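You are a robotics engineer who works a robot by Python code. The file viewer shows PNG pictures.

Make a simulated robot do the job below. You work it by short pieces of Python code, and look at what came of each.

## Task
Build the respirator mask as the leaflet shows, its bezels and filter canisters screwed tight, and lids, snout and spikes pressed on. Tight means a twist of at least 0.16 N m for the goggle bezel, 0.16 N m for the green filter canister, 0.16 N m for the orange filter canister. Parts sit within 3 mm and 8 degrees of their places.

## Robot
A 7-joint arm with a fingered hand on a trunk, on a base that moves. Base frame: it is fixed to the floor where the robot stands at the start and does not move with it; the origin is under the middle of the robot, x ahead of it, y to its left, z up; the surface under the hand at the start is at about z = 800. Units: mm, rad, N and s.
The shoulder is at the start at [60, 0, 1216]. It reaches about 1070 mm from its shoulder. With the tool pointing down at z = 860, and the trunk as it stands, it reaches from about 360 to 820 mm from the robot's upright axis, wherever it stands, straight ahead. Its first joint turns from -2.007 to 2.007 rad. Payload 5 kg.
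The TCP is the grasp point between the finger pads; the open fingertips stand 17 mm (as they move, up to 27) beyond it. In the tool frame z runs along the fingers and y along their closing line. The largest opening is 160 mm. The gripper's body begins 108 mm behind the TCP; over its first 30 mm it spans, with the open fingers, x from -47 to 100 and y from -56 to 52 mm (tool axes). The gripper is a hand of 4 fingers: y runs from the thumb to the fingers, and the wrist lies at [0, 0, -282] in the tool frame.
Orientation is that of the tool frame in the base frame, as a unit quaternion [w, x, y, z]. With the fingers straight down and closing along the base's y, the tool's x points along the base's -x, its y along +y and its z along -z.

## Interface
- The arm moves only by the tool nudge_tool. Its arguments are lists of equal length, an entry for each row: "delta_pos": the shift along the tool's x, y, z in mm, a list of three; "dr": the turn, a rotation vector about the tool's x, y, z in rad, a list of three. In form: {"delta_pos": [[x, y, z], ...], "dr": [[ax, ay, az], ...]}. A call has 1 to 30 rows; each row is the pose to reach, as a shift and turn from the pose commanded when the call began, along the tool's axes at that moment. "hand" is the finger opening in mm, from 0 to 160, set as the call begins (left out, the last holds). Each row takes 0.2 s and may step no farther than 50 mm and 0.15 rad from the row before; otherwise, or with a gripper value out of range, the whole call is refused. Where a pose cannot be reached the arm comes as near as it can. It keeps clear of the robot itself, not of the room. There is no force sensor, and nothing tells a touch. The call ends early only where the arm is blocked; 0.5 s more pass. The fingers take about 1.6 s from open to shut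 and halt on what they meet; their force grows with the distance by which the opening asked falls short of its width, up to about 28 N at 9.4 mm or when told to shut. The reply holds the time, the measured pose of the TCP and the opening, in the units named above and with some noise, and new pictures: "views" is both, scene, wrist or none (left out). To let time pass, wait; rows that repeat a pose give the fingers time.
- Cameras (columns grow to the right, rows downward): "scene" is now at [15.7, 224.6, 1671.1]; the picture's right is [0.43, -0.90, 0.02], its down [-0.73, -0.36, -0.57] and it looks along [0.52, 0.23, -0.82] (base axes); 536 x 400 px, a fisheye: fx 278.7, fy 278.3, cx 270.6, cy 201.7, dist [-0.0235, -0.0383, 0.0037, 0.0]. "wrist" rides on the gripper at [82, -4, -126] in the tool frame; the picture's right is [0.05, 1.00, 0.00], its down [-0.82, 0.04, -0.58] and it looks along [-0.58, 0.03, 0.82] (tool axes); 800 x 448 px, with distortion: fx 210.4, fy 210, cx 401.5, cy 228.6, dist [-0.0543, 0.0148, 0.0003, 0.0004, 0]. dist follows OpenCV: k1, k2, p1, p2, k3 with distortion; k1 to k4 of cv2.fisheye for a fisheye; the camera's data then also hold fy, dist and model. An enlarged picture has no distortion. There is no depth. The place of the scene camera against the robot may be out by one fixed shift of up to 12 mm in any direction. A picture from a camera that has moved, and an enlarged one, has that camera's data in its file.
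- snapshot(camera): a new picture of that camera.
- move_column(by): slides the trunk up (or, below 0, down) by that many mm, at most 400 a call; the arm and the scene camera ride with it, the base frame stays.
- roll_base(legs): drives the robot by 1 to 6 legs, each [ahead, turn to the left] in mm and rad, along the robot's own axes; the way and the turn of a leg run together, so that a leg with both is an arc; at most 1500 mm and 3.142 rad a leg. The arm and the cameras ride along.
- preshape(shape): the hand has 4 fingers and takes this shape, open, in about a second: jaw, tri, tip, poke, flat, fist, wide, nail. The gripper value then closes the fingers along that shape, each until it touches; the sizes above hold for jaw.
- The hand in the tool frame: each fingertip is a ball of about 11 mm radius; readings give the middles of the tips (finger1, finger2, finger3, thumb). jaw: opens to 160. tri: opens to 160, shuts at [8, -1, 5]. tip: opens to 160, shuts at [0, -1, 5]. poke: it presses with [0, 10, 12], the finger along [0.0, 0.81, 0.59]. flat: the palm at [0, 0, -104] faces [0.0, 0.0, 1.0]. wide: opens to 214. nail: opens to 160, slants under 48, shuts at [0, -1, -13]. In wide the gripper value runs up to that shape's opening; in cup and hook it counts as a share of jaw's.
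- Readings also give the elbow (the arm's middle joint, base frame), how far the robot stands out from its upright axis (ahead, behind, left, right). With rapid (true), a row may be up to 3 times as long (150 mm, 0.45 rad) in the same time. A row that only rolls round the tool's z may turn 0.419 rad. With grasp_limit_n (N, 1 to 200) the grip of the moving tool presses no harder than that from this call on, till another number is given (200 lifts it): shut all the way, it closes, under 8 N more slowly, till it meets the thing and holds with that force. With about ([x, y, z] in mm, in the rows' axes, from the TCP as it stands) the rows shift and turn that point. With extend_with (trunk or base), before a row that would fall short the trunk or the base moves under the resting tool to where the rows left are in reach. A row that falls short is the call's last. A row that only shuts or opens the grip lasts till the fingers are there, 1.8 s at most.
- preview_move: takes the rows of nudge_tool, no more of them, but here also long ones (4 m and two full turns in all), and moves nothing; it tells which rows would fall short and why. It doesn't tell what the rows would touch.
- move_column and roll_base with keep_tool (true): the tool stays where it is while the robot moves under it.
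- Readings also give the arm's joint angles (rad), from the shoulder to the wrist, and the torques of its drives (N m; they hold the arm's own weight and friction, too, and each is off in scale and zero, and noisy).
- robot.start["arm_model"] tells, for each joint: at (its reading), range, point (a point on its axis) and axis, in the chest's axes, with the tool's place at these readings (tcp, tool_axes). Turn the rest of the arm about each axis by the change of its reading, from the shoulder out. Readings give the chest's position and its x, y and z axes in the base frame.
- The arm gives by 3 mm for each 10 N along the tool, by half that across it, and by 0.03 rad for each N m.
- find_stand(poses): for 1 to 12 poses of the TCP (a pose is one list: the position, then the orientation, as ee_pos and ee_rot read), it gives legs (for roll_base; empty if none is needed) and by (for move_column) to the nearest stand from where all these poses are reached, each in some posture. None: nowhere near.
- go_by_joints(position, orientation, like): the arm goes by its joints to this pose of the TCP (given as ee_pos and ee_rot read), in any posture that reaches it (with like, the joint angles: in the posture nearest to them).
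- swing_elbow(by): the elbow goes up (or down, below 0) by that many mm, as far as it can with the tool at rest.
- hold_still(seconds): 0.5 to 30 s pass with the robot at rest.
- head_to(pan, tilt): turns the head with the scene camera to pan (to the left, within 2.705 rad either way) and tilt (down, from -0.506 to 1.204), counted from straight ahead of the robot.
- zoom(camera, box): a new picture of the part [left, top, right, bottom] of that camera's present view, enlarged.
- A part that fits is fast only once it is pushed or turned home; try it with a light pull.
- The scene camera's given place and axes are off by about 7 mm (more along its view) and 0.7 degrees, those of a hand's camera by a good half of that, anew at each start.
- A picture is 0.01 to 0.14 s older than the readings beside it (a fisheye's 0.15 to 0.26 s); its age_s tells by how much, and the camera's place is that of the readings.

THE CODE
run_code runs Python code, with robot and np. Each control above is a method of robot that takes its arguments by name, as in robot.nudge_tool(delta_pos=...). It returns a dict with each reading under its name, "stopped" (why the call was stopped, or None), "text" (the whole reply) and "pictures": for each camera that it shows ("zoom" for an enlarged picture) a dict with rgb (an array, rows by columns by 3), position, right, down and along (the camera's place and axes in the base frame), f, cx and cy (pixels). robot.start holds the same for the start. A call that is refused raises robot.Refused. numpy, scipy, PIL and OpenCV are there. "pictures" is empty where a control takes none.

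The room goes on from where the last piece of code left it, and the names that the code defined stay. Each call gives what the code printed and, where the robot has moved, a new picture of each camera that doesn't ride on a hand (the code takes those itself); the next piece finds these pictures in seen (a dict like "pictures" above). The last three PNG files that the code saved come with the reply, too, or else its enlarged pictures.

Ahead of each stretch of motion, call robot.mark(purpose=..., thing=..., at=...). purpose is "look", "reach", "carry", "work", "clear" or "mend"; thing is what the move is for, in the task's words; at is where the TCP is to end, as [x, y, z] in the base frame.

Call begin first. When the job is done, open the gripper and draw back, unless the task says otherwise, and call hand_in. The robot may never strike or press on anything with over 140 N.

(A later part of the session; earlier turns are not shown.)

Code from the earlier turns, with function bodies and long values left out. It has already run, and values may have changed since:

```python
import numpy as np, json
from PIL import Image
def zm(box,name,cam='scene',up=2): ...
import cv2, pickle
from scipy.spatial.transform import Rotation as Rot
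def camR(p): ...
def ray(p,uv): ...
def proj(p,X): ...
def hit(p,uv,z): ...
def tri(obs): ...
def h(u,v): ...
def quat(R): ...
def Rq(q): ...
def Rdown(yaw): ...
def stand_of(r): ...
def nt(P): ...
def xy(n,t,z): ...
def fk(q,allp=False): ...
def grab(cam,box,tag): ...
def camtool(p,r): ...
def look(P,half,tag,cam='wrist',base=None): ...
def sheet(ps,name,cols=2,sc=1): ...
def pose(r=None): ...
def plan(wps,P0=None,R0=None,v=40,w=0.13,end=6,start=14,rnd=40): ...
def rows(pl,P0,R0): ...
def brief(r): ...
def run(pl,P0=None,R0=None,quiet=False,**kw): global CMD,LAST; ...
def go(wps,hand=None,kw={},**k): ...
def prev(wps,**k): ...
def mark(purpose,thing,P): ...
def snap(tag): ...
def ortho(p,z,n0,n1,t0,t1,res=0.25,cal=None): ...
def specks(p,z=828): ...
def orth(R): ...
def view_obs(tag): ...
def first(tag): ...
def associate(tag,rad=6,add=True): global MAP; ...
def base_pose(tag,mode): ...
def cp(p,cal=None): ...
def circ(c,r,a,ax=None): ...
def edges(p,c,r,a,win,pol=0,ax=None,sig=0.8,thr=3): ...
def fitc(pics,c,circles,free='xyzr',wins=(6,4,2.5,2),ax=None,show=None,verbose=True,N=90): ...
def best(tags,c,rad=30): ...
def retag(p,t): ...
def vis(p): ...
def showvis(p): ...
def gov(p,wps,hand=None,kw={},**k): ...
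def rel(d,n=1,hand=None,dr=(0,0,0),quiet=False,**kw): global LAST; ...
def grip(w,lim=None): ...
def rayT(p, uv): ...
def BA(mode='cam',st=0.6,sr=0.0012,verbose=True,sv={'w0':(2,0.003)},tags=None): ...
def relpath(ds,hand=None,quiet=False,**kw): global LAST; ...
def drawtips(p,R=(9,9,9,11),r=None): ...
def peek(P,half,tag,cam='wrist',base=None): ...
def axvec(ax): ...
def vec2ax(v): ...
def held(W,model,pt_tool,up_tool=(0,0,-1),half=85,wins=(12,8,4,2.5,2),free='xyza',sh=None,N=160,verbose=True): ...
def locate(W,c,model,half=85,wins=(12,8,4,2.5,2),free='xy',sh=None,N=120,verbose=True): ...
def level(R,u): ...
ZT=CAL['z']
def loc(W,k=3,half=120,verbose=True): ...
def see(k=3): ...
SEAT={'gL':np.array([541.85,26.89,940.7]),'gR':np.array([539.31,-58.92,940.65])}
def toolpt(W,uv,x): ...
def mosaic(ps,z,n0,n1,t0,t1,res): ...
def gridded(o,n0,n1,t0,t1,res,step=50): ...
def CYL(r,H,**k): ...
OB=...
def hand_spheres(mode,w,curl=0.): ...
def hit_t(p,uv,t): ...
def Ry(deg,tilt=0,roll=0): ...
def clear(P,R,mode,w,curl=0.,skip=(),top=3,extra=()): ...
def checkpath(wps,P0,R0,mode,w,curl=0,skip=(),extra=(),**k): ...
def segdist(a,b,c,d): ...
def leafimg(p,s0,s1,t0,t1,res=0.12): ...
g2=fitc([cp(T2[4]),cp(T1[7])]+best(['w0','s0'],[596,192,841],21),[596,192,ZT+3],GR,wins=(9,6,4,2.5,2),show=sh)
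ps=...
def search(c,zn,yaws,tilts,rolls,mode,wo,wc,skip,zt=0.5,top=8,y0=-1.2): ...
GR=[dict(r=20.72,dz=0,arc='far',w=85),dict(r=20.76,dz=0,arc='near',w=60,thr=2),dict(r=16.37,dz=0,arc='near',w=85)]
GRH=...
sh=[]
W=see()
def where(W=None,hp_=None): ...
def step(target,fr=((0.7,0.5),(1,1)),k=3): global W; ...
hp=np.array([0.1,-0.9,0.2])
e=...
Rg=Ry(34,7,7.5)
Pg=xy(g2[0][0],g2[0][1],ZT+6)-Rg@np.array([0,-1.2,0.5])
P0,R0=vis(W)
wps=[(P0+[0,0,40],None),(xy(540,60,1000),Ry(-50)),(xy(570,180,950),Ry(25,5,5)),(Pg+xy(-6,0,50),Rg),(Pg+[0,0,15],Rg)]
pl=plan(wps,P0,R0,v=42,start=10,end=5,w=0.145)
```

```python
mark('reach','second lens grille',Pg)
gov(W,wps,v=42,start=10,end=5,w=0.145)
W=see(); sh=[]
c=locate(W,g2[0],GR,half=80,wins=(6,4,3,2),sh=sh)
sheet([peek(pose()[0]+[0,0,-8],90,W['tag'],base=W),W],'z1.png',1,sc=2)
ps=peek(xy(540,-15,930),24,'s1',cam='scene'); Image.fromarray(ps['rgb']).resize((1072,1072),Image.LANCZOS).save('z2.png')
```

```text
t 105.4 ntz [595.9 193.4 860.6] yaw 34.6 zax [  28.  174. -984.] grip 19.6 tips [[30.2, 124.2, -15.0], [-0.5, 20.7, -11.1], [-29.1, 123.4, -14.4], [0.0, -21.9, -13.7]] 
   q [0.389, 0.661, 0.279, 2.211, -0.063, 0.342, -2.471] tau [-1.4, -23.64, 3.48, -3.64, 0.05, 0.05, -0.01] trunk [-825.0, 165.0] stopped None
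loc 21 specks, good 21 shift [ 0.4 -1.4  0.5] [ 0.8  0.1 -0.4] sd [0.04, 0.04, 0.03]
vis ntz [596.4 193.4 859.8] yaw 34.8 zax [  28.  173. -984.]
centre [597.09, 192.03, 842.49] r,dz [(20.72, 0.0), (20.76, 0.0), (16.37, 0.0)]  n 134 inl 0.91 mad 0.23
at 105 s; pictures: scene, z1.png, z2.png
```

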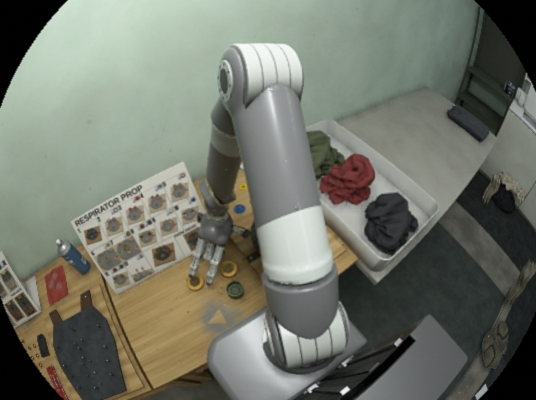

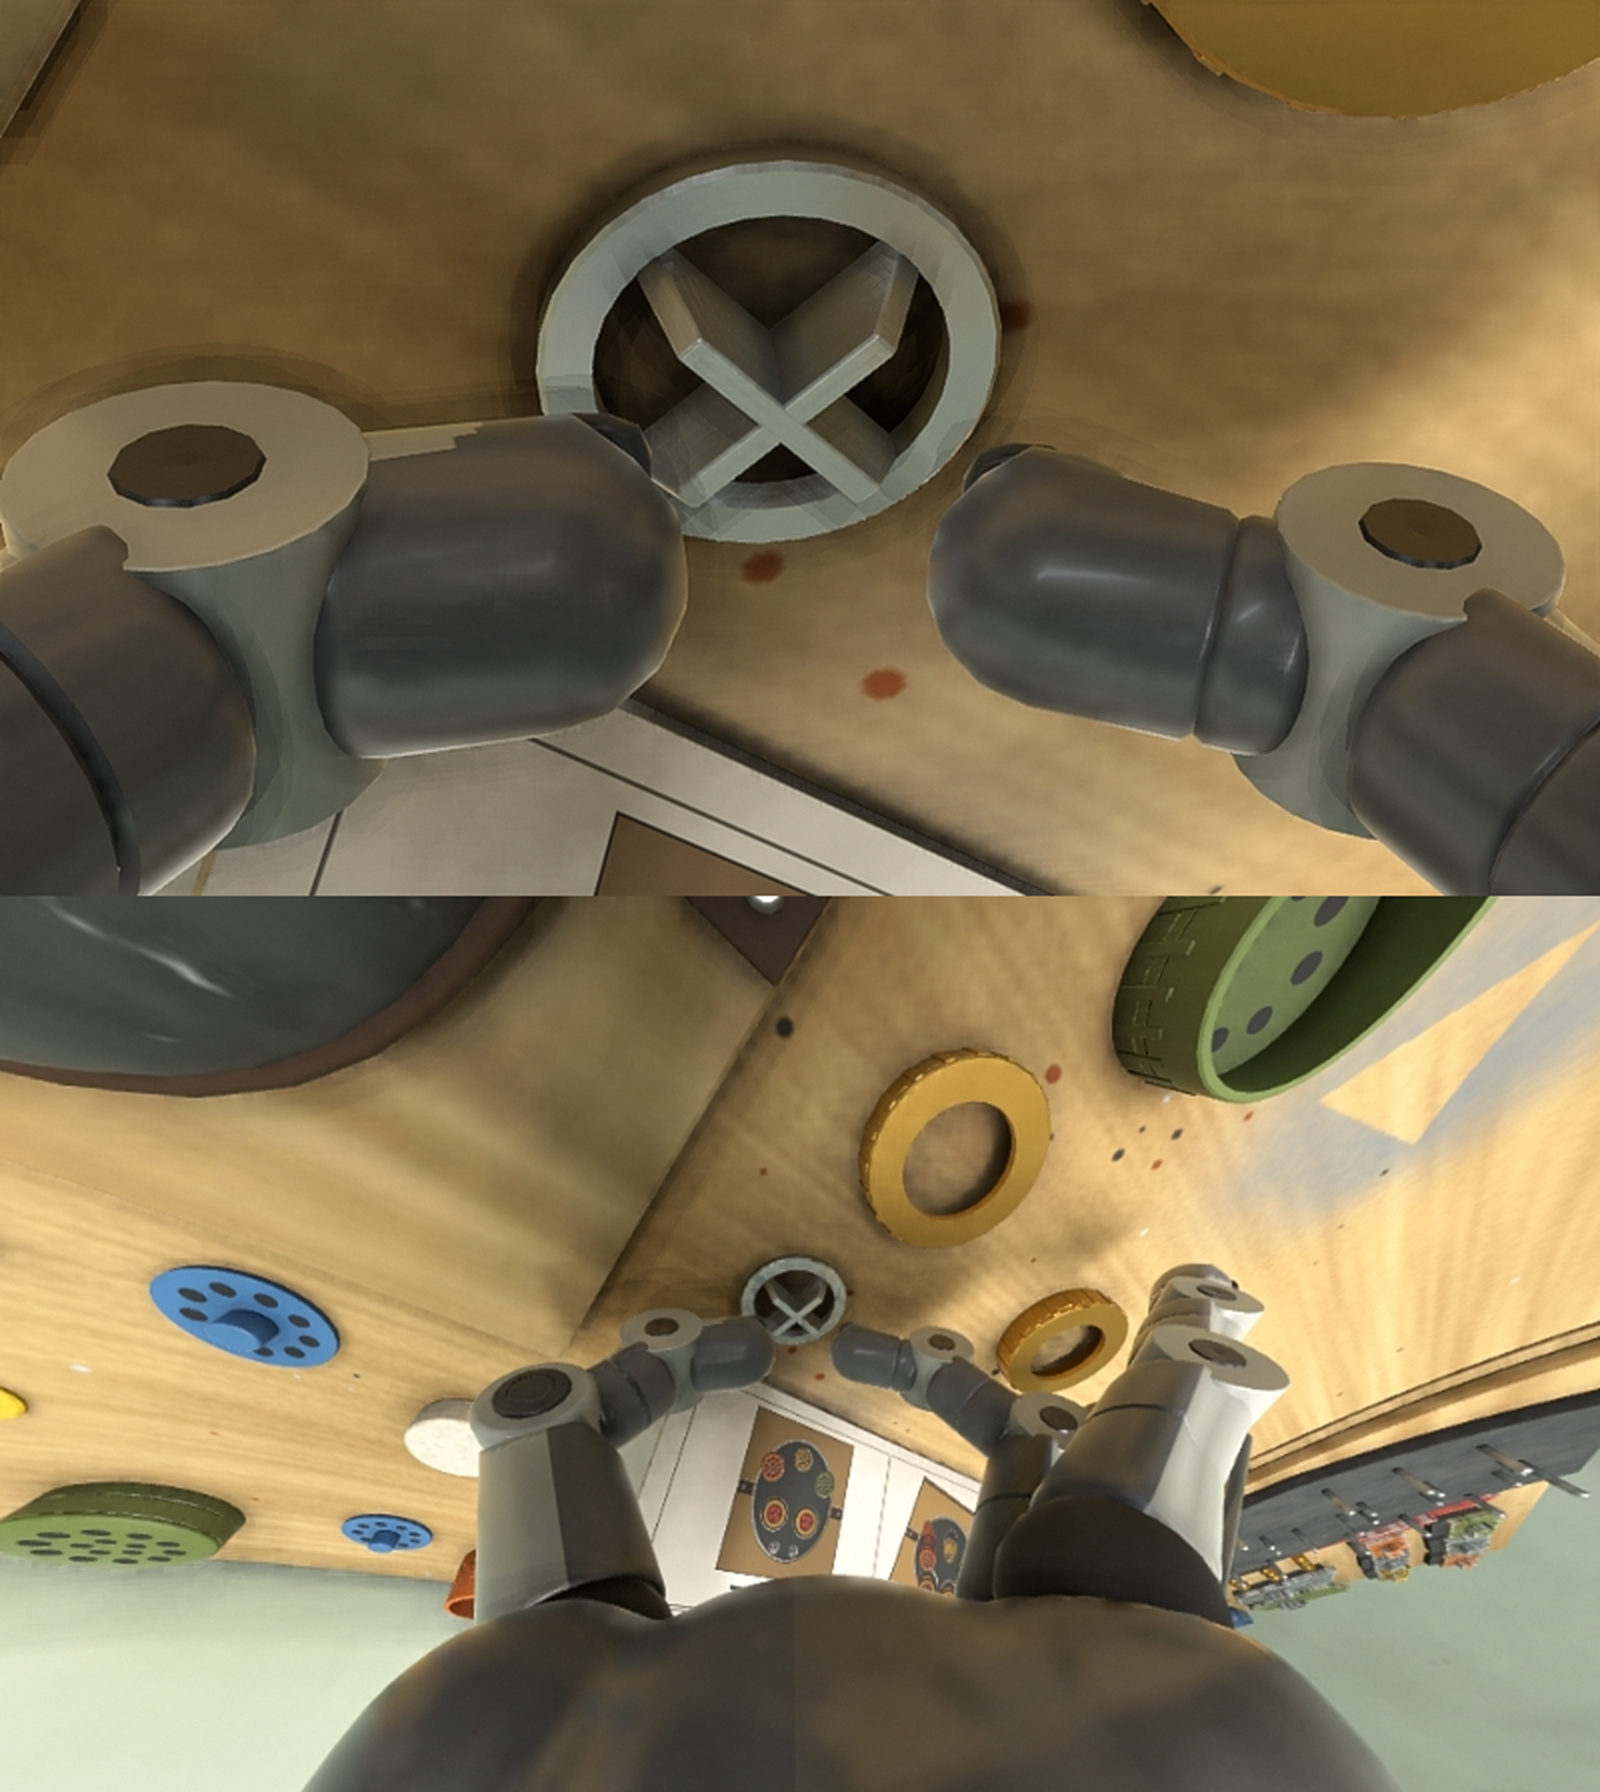

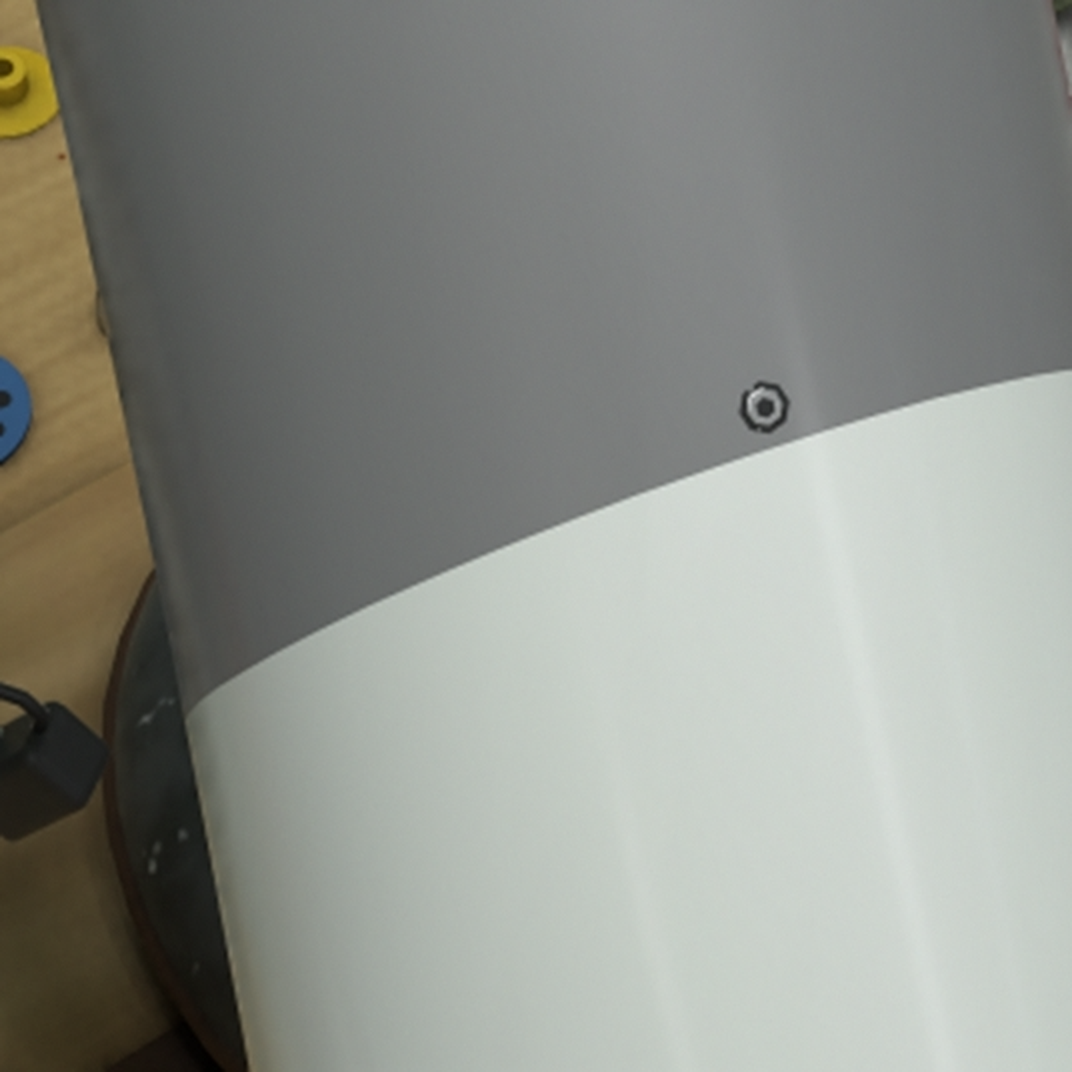

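```python
tagE=W['tag']; TE=[look(xy(*c_),half,tagE,base=W) for c_,half in [((521.7,198,848),100),((544.8,314,848),67),((444,222,860),130)]]
P,R=vis(W); ps=peek(P+R@[0,0,-260],55,'s1',cam='scene'); Image.fromarray(ps['rgb']).resize((1072,1072),Image.LANCZOS).save('z3.png')
Pg=xy(c[0],c[1],ZT+6.0)-Rg@np.array([0,-1.2,0.5])
gov(W,[(Pg,Rg)],v=7,start=4,end=2)
grip(0,6)
mark('carry','second lens grille',xy(542,27,941))
relpath([(0,0,4),(-1,0,11),(-3,-1,20),(-5,-3,28)])
W=see(0); sh=[]
hp,hu=held(W,GRH,[0,-1.2,1.5],Rg.T@[0,0,1],sh=sh,half=67,wins=(12,8,5,3,2),free='xyza',N=300)
sheet([peek(pose()[0],80,W['tag'],base=W)],'z1.png',1,sc=2); sheet(sh,'z2.png',1)
```

```text
t 106.6 ntz [595.7 191.8 843.8] yaw 34.7 zax [  27.  172. -985.] grip 19.6 tips [[30.2, 124.2, -15.0], [-0.5, 20.7, -11.1], [-29.1, 123.4, -14.4], [0.0, -21.9, -13.7]] 
   q [0.387, 0.7, 0.272, 2.203, -0.065, 0.307, -2.463] tau [-1.26, -24.64, 3.66, -3.07, 0.06, 0.1, -0.01] trunk [-825.0, 165.0] stopped None
t 107.5 ntz [595.5 192.  843.8] yaw 34.7 zax [  26.  174. -984.] grip 11.2 tips [[29.6, 122.2, -11.6], [0.2, 15.8, -11.8], [-30.0, 119.7, -11.2], [0.4, -18.0, -14.1]] 
   q [0.387, 0.7, 0.272, 2.204, -0.065, 0.307, -2.463] tau [-1.47, -25.04, 3.29, -3.19, -0.01, 0.05, 0.01] trunk [-825.0, 165.0] stopped None
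t 108.8 ntz [589.8 189.6 872.1] yaw 34.7 zax [  28.  174. -984.] grip 11.0 tips [[30.5, 95.9, 3.8], [0.1, 15.3, -11.9], [-30.1, 107.0, -1.1], [0.4, -19.4, -13.9]] 
   q [0.421, 0.621, 0.298, 2.236, -0.075, 0.361, -2.477] tau [-1.42, -23.53, 3.35, -4.09, -0.07, 0.22, -0.1] trunk [-825.0, 165.0] stopped None
vis ntz [588.8 189.3 872.4] yaw 34.7 zax [  29.  172. -985.]
centre [589.33, 188.93, 870.0] r,dz [(20.72, 0.0), (20.72, 0.0), (16.37, 0.0), (16.37, 0.0)] tilt deg [ 0.2 -0.6] n 234 inl 0.92 mad 0.24
   in tool [0.02, -0.89, 2.34] up [-0.118, 0.116, -0.986]
at 109 s; pictures: scene, z3.png, z1.png, z2.png
```

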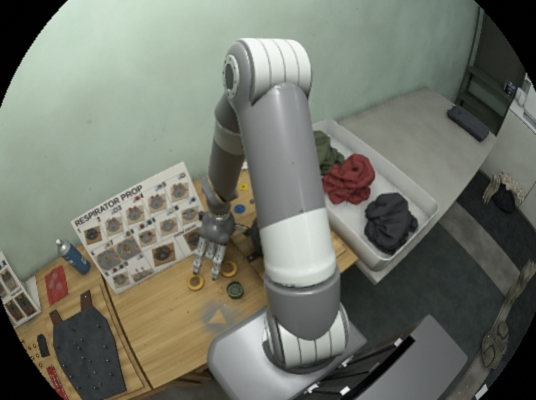

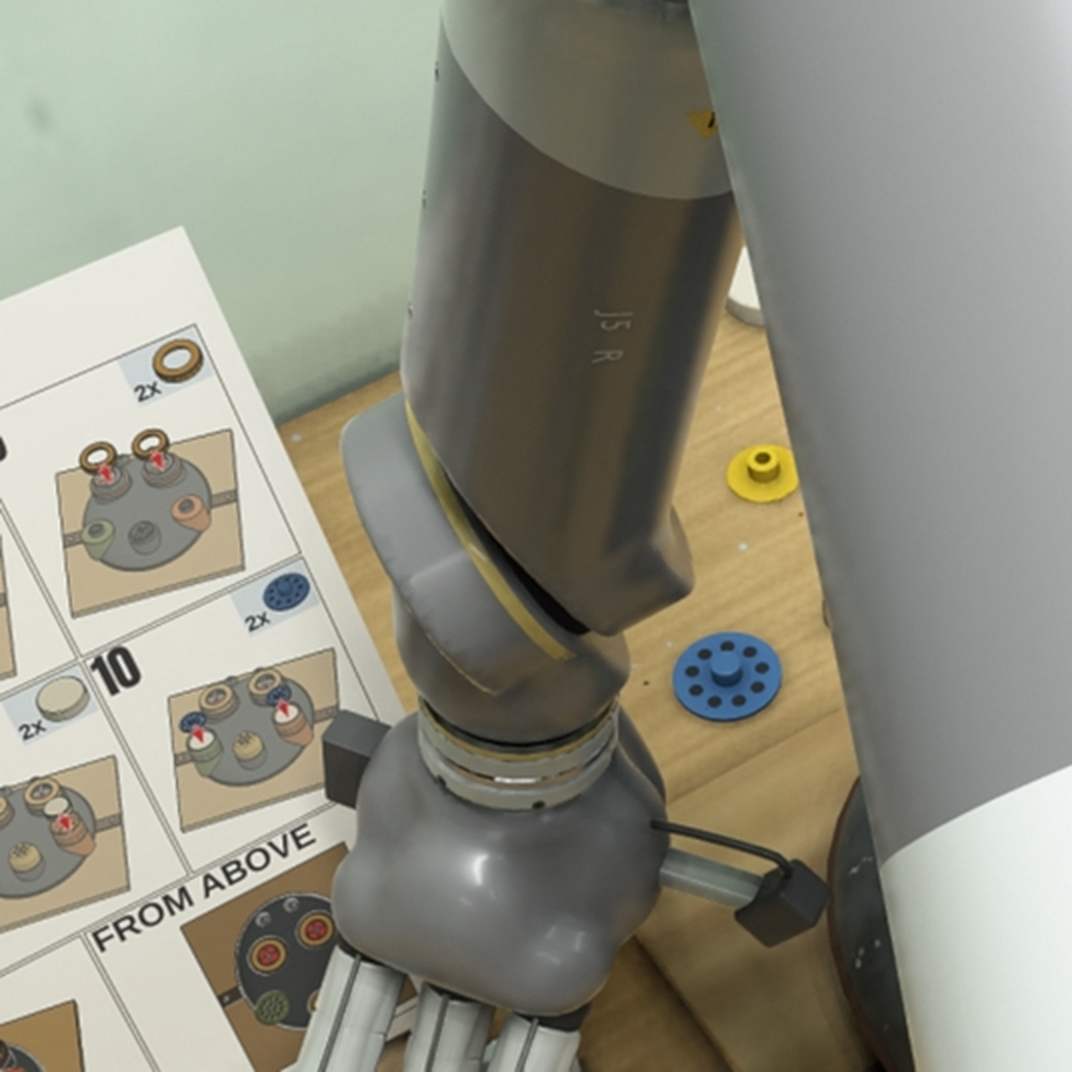

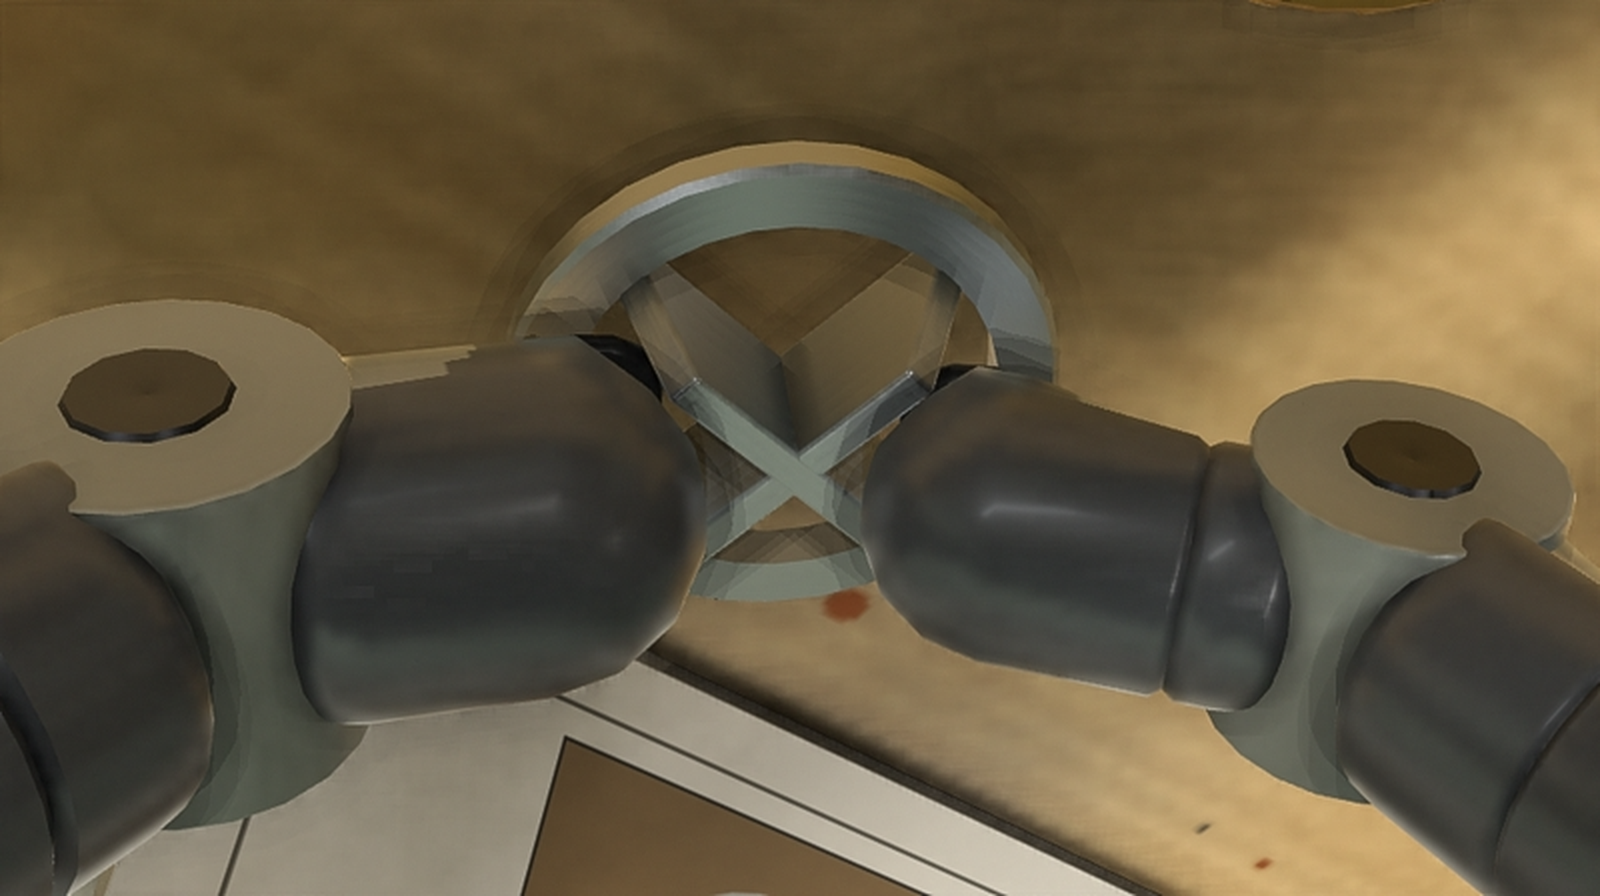

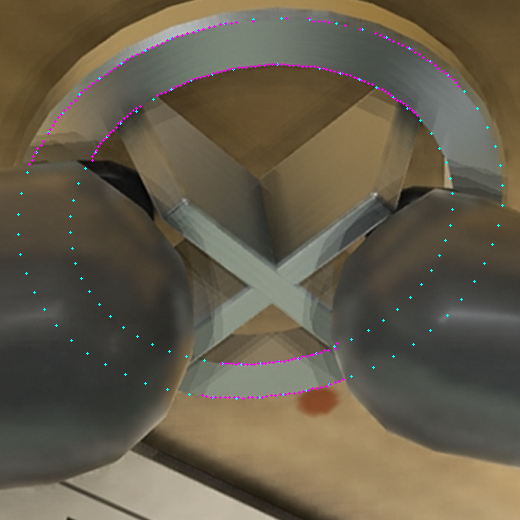

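```python
OB.pop('gr2')
R=Rot.from_euler('z',np.radians(9.3)).as_matrix()@Rg; P=xy(*(SEAT['gL']+[0,0,4+3]))-R@hp
P0,R0=vis(W)
wps=[(xy(565,165,965),R),(P+xy(5,45,26),R),(P,R)]
checkpath(wps,P0,R0,'nail',10,1,skip=('gL',)); print(clear(P-[0,0,7],R,'nail',10,1,skip=('gL',)))
gov(W,wps,v=38,start=10,end=3)
W=see(); sh=[]
hp,hu=held(W,GRH,hp,hu,sh=sh,half=67,wins=(4,3,2),free='xyz',N=300)
def cross(p,c,z): 
    o=ortho(cp(p),z,c[0]-25,c[0]+25,c[1]-25,c[1]+25,0.1)
    for a in (-1.7,88.3):
        d=np.array([-np.sin(np.radians(a)),-np.cos(np.radians(a))])*250; cv2.line(o,tuple((250+d).astype(int)),tuple((250-d).astype(int)),(0,255,0),1)
    return o
a=peek(pose()[0],80,W['tag'],base=W); b=peek(xy(*SEAT['gR']),80,W['tag'],base=W)
c=where(); sheet([cross(a,c,c[2]+7.7),cross(b,SEAT['gR'],947.6)],'z2.png',2); sheet([a,b],'z1.png',2)
```

```text
10 rows; least: [(9, [541.0, 27.0, 950.0], ('thumbnail/gLb', 18.0)), (8, [542.0, 32.0, 953.0], ('thumbnail/gLb', 20.7)), (7, [543.0, 40.0, 958.0], ('thumbnail/gLb', 25.6))]
[('thumbnail/gLb', 11.0), ('thumb/gLb', 13.7), ('fingernail/gLb', 15.5)]
t 111.5 ntz [544.3  26.5 950.7] yaw 44.3 zax [  -2.  180. -984.] grip 11.0 tips [[30.4, 94.2, 4.1], [0.1, 15.3, -11.9], [-30.0, 96.5, 3.6], [0.4, -19.4, -13.9]] 
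   q [1.166, 0.559, 0.71, 2.171, -0.529, 0.761, -2.805] tau [-1.52, -21.16, 5.66, -5.67, 0.04, 0.13, 0.01] trunk [-825.0, 165.0] stopped None
loc 22 specks, good 22 shift [ 0.2 -0.8 -0.2] [1.6 0.2 0.1] sd [0.08, 0.08, 0.06]
vis ntz [544.1  27.  950.8] yaw 44.5 zax [  -1.  180. -984.]
centre [544.86, 26.86, 948.23] r,dz [(20.72, 0.0), (20.72, 0.0), (16.37, 0.0), (16.37, 0.0)]  n 245 inl 0.95 mad 0.21
   in tool [-0.11, -0.93, 2.53] up [-0.118, 0.116, -0.986]
at 112 s; pictures: scene, z2.png, z1.png
```

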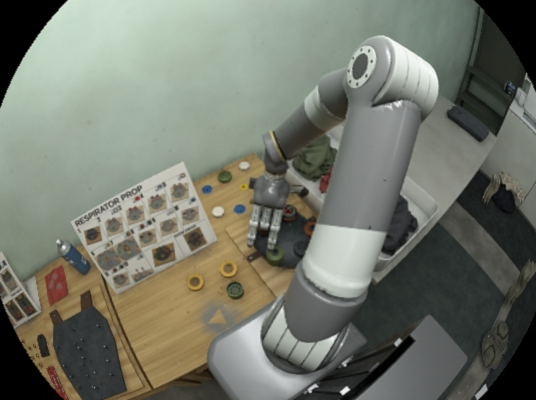

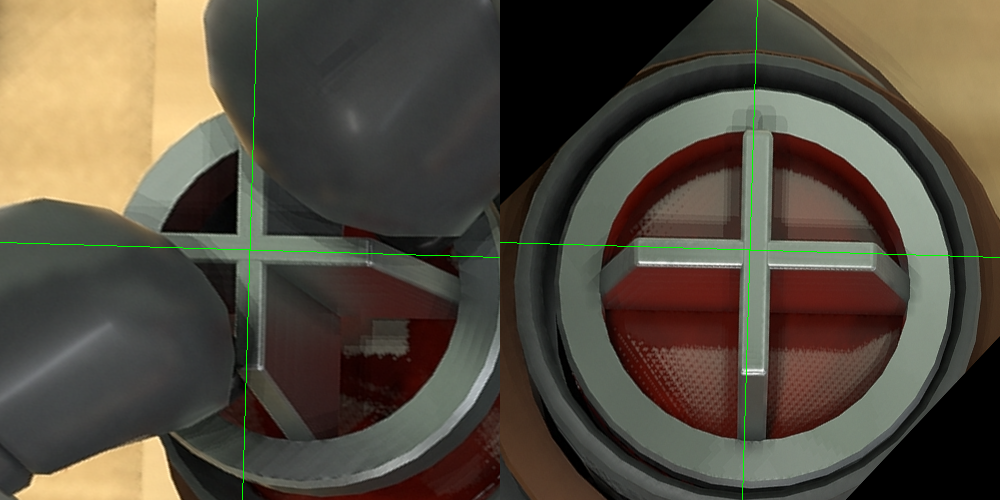

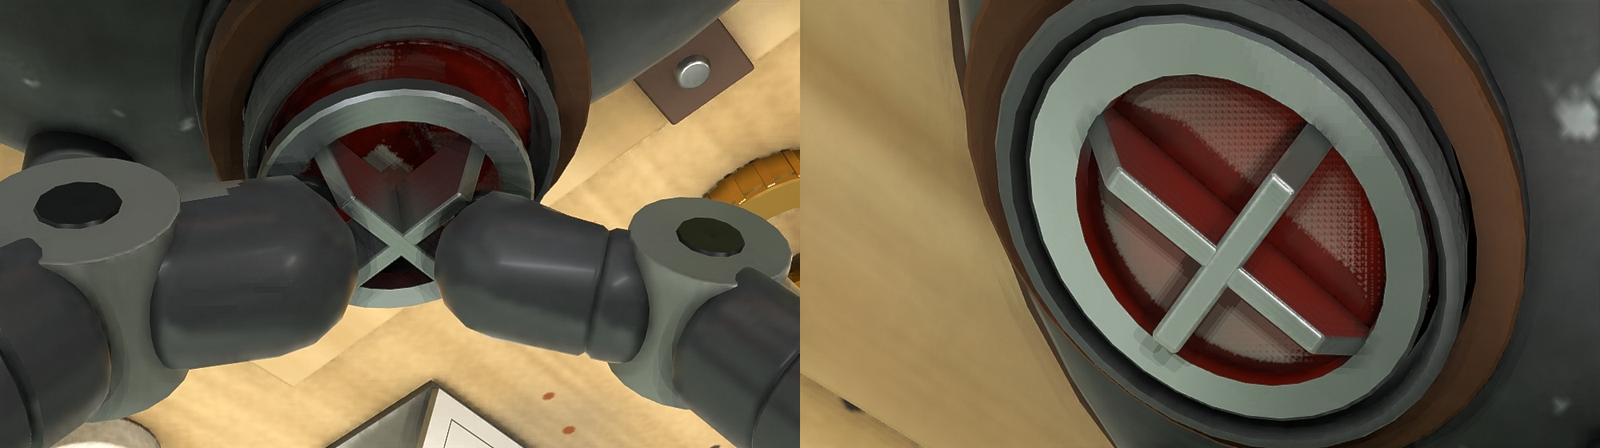

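```python
e=step(SEAT['gL']+[0,0,5.0])
if np.hypot(*e[:2])<1.6:
    e=step(SEAT['gL']+[0,0,-0.3],((1,0.25),(1,0.65),(1,1)))
sheet([peek(pose()[0],80,W['tag'],base=W)],'z1.png',1,sc=2)
```

```text
t 112.2 ntz [541.8  27.1 947.4] yaw 44.3 zax [  -2.  180. -984.] grip 11.0 tips [[30.4, 94.2, 4.1], [0.1, 15.3, -11.9], [-30.0, 96.5, 3.6], [0.4, -19.4, -13.9]] 
   q [1.164, 0.564, 0.703, 2.18, -0.531, 0.745, -2.798] tau [-1.16, -21.75, 5.89, -5.35, 0.14, 0.17, -0.04] trunk [-825.0, 165.0] stopped None
loc 26 specks, good 26 shift [-0.2  0.   1.4] [-0.9 -0.3  2.3] sd [0.07, 0.06, 0.05]
vis ntz [541.4  27.5 946.5] yaw 44.4 zax [  -1.  179. -984.]
   held point [542.11, 27.33, 943.94] off [0.26, 0.44, -1.76]
t 113.0 ntz [540.1  25.9 942.3] yaw 44.3 zax [  -2.  180. -984.] grip 11.0 tips [[30.4, 94.2, 4.1], [0.1, 15.3, -11.9], [-30.0, 96.5, 3.6], [0.4, -19.4, -13.9]] 
   q [1.162, 0.569, 0.698, 2.18, -0.534, 0.74, -2.794] tau [-1.28, -21.96, 5.76, -5.44, 0.07, 0.19, -0.02] trunk [-825.0, 165.0] stopped None
loc 25 specks, good 25 shift [-0.2 -0.3 -0.5] [-0.4  0.6  0.2] sd [0.07, 0.07, 0.05]
vis ntz [540.7  26.5 943.7] yaw 44.4 zax [  -2.  179. -984.]
   held point [541.44, 26.35, 941.05] off [-0.41, -0.54, 0.65]
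at 113 s; pictures: scene, z1.png
```

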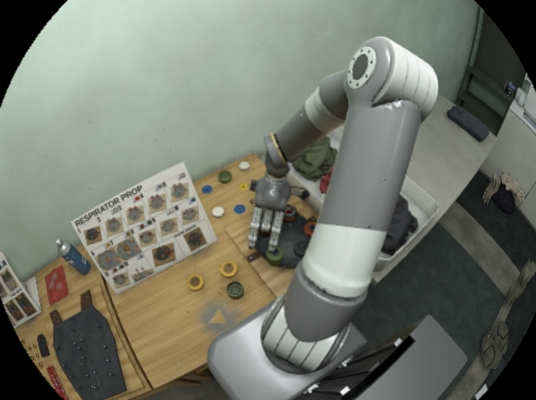

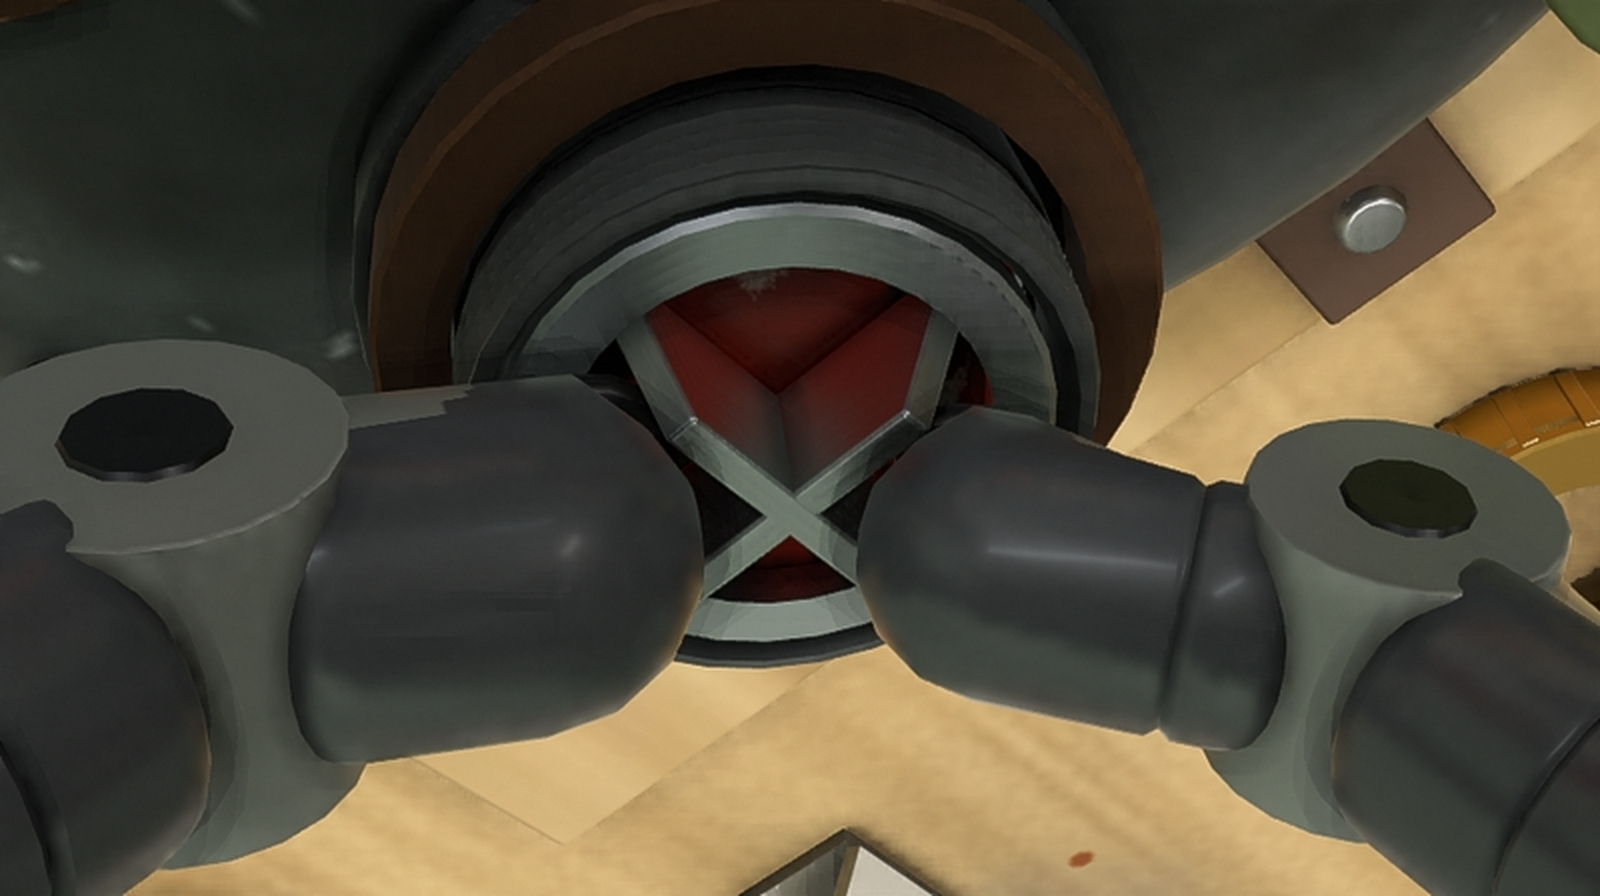

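```python
mark('clear','second lens grille',xy(540,50,995))
grip(19,200)
OB['gL'][3]=948;OB['gR'][3]=948
P0,R0=vis(W)
gov(W,[(P0+[0,0,30],None),(xy(535,70,1000),Ry(25,3,3))],v=35,start=10,end=12)
r=robot.preshape(shape='jaw'); LAST=r
W=see(0)
sh=[]
BEZ=[dict(r=28.8,dz=0,arc='far',w=80),dict(r=16.8,dz=0,arc='near',w=85),dict(r=16.8,dz=0,arc='far',w=85,thr=2)]
b2=fitc([cp(TE[0])]+best(['w1','w0','s0'],[521.7,198.1,851.4],29),[521.7,198.1,851.4],BEZ,wins=(8,5,3,2),show=sh)
b1_=fitc([cp(TE[1])]+best(['w1','w0','s0'],[544.8,313.8,851.4],29),[544.8,313.8,851.4],BEZ,wins=(8,5,3,2),show=sh)
sheet(sh,'z2.png',4,sc=0.8)
Rg=Ry(0); Pg=xy(b2[0][0],b2[0][1],ZT+21)-Rg@np.array([0,-1.2,0])
print(clear(Pg,Rg,'jaw',72,skip=('bez2','table')))
P0,R0=vis(W); wps=[(Pg+xy(3,-15,100),Rg),(Pg+[0,0,22],Rg)]
checkpath(wps,P0,R0,'jaw',120)
mark('reach','goggle bezel',Pg)
gov(W,wps,hand=72,v=32,start=10,end=5)
W=see()
sheet([drawtips(peek(pose()[0]+[0,0,-20],120,W['tag'],base=W),R=(10.5,10.5,10.5,12.3)),W],'z1.png',1,sc=2)
```

```text
t 114.3 ntz [540.2  25.8 942.5] yaw 44.3 zax [  -2.  180. -984.] grip 18.8 tips [[29.9, 120.2, -10.6], [-0.2, 19.6, -11.5], [-29.6, 122.2, -13.0], [0.2, -22.6, -13.8]] 
   q [1.162, 0.569, 0.698, 2.18, -0.534, 0.74, -2.796] tau [-1.0, -21.32, 5.79, -5.43, 0.11, 0.27, -0.05] trunk [-825.0, 165.0] stopped None
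t 116.0 ntz [533.4  70.  998.2] yaw 25.2 zax [  26.   70. -997.] grip 19.0 tips [[29.7, 118.6, -10.0], [-0.2, 19.6, -11.5], [-30.6, 124.1, -15.3], [0.2, -22.6, -13.8]] 
   q [1.126, 0.318, 0.78, 2.311, -0.436, 0.721, -2.388] tau [-1.13, -16.37, 4.1, -6.59, 0.06, 0.17, -0.11] trunk [-825.0, 165.0] stopped None
vis ntz [534.1  69.7 999.3] yaw 25.2 zax [  27.   72. -997.]
centre [521.64, 197.94, 852.02] r,dz [(28.33, 0.0), (17.86, 0.0), (16.8, 0.0)]  n 422 inl 0.73 mad 0.29
centre [544.68, 313.74, 852.02] r,dz [(28.49, 0.0), (17.81, 0.0), (16.22, 0.0)]  n 404 inl 0.80 mad 0.25
[('thumb/board', 6.7), ('thumbnail/board', 7.9), ('side/gcan', 16.6)]
9 rows; least: [(2, [529.0, 133.0, 977.0], ('thumbnail/gL', 10.8)), (8, [522.0, 199.0, 882.0], ('thumb/board', 13.3)), (7, [522.0, 198.0, 887.0], ('thumb/board', 18.7))]
t 119.3 ntz [523.4 200.5 882.2] yaw 0.1 zax [   -1.    -4. -1000.] grip 71.4 tips [[29.4, 45.6, 5.6], [0.5, 45.5, 6.7], [-29.3, 46.4, 5.7], [-0.4, -48.0, 3.9]] 
   q [0.33, 0.515, 0.342, 2.428, -0.73, 0.323, -1.082] tau [-1.57, -21.28, 2.8, -2.69, -0.16, -0.12, -0.04] trunk [-825.0, 165.0] stopped None
loc 16 specks, good 16 shift [ 0.9 -0.2  0.8] [-0.1  0.4  1. ] sd [0.08, 0.04, 0.09]
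vis ntz [523.4 200.  882.3] yaw 0.2 zax [   -3.    -2. -1000.]
at 119 s; pictures: scene, z2.png, z1.png
```

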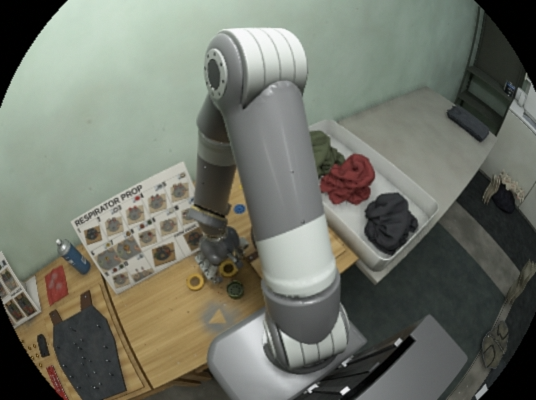

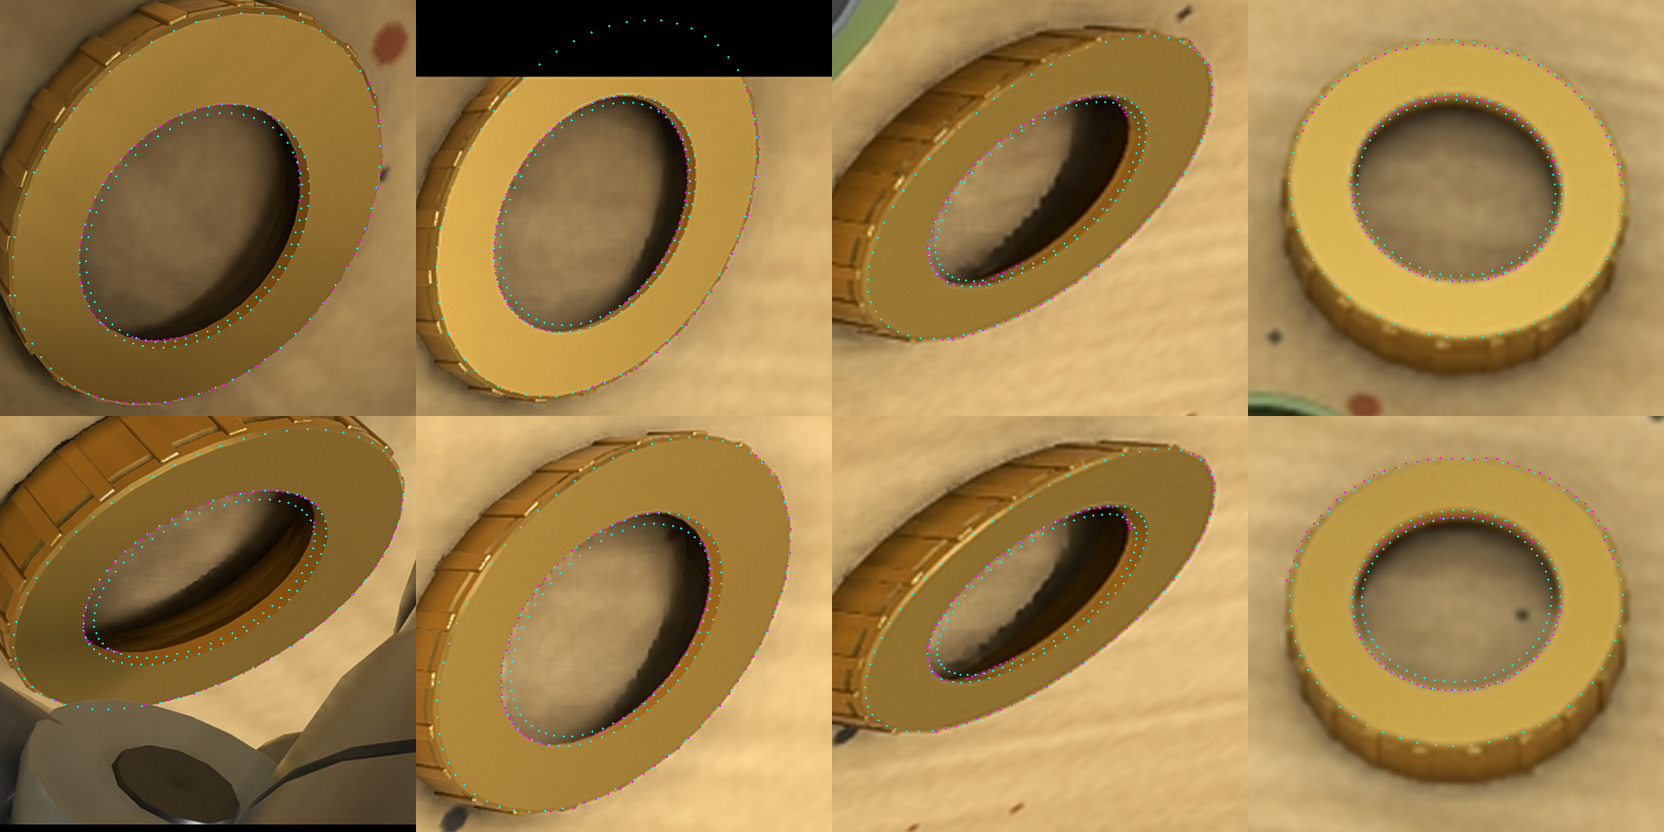

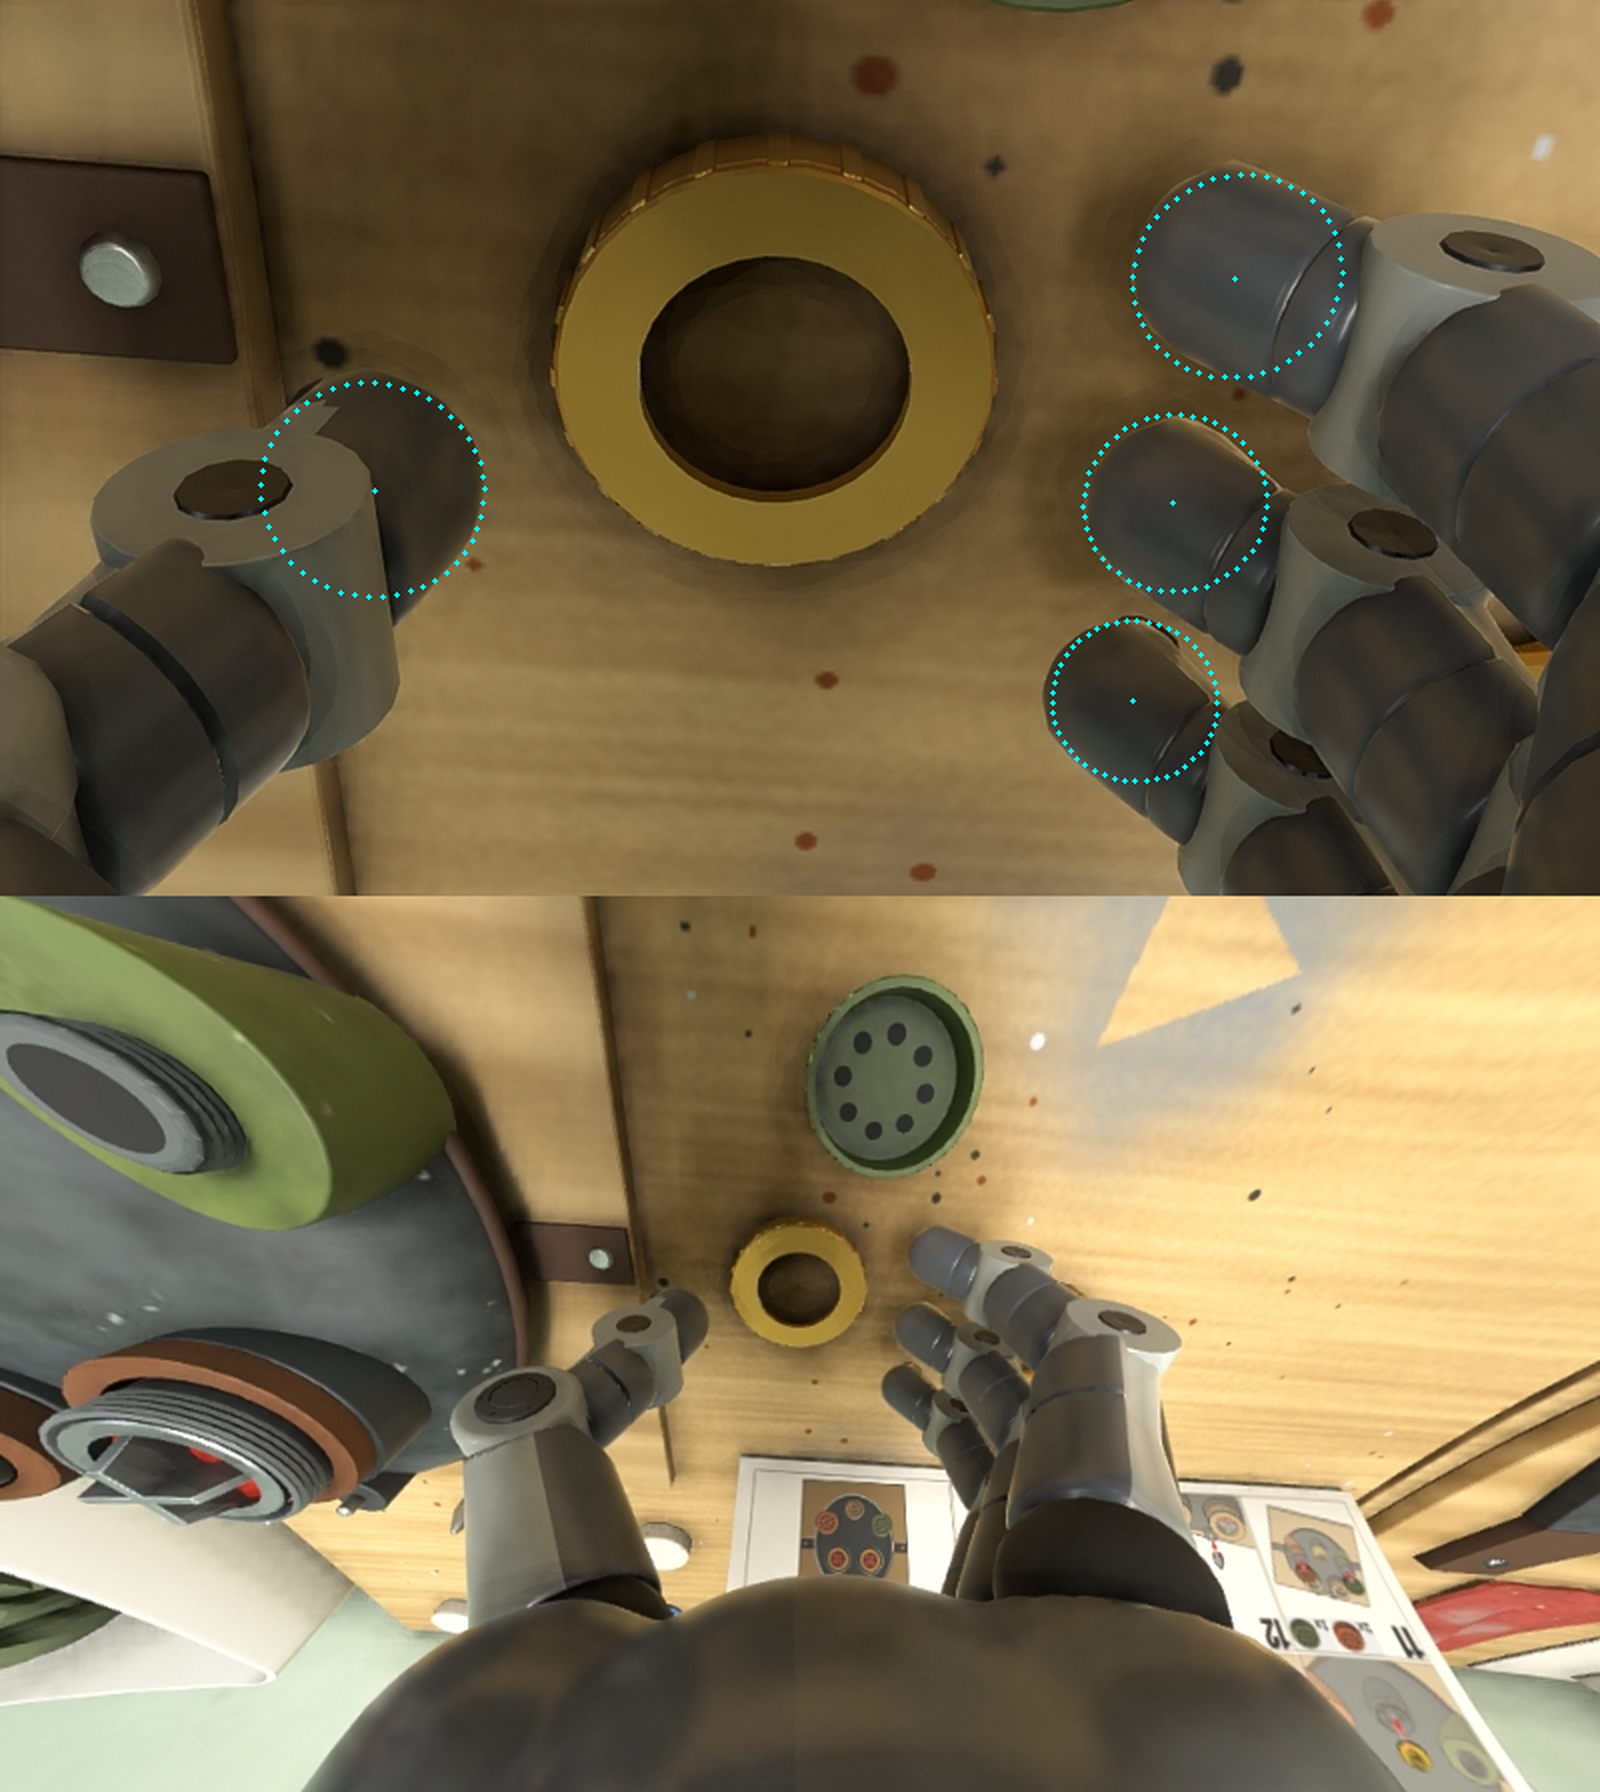

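```python
tagF=W['tag']; TF=[look(xy(*c_),half,tagF,base=W) for c_,half in [((444,222,865),110),((452,61,917),130),((541.8,27,935),100)]]
BEZ=[dict(r=28.35,dz=0,arc='far',w=85),dict(r=17.85,dz=0,arc='near',w=88),dict(r=17.85,dz=-2.3,arc='far',w=70,thr=2),dict(r=28.1,dz=0,arc='near',w=70,thr=1.5)]
sh=[]; q=cp(peek(xy(*b2[0]),90,W['tag'],base=W)); BEZ[2]['fz']=True;BEZ[3]['fr']=True;BEZ[0]['fr']=True
c,cs,_=fitc([q],b2[0],BEZ,free='xy',wins=(5,3,2),show=sh,N=200); BEZ=[{k:v for k,v in d.items() if k not in('fr','fz')} for d in cs]
Pg=xy(c[0],c[1],ZT+20.5)-Rg@np.array([0,-1.2,0])
gov(W,[(Pg,Rg)],v=8,start=4,end=2)
grip(0,10)
W=see(0)
sheet([drawtips(peek(pose()[0]+[0,0,-10],110,W['tag'],base=W),R=(10.5,10.5,10.5,12.3))],'z1.png',1,sc=2); sheet(TF+sh,'z2.png',2)
```

```text
centre [521.7, 197.89, 852.02] r,dz [(28.44, 0.0), (17.85, 0.0), (17.85, -2.85), (29.0, 0.0)]  n 332 inl 0.89 mad 0.17
t 120.6 ntz [520.8 198.6 858.1] yaw 0.1 zax [   -0.    -2. -1000.] grip 71.5 tips [[29.4, 45.6, 5.6], [0.5, 46.7, 5.1], [-29.3, 46.4, 5.7], [-0.4, -48.0, 3.9]] 
   q [0.25, 0.576, 0.251, 2.421, -0.768, 0.243, -1.004] tau [-1.52, -21.63, 2.22, -2.42, -0.17, -0.13, -0.03] trunk [-825.0, 165.0] stopped None
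t 122.1 ntz [520.8 198.5 858.1] yaw 0.1 zax [   -0.    -2. -1000.] grip 49.7 tips [[29.9, 29.9, 6.2], [0.5, 39.6, 6.5], [-30.3, 29.2, 6.1], [0.4, -39.3, 4.1]] 
   q [0.25, 0.576, 0.25, 2.421, -0.768, 0.243, -1.004] tau [-1.36, -21.24, 2.57, -2.44, -0.15, 0.12, -0.08] trunk [-825.0, 165.0] stopped None
vis ntz [521.4 200.3 858. ] yaw 0.2 zax [   -1.    -2. -1000.]
at 122 s; pictures: scene, z1.png, z2.png
```

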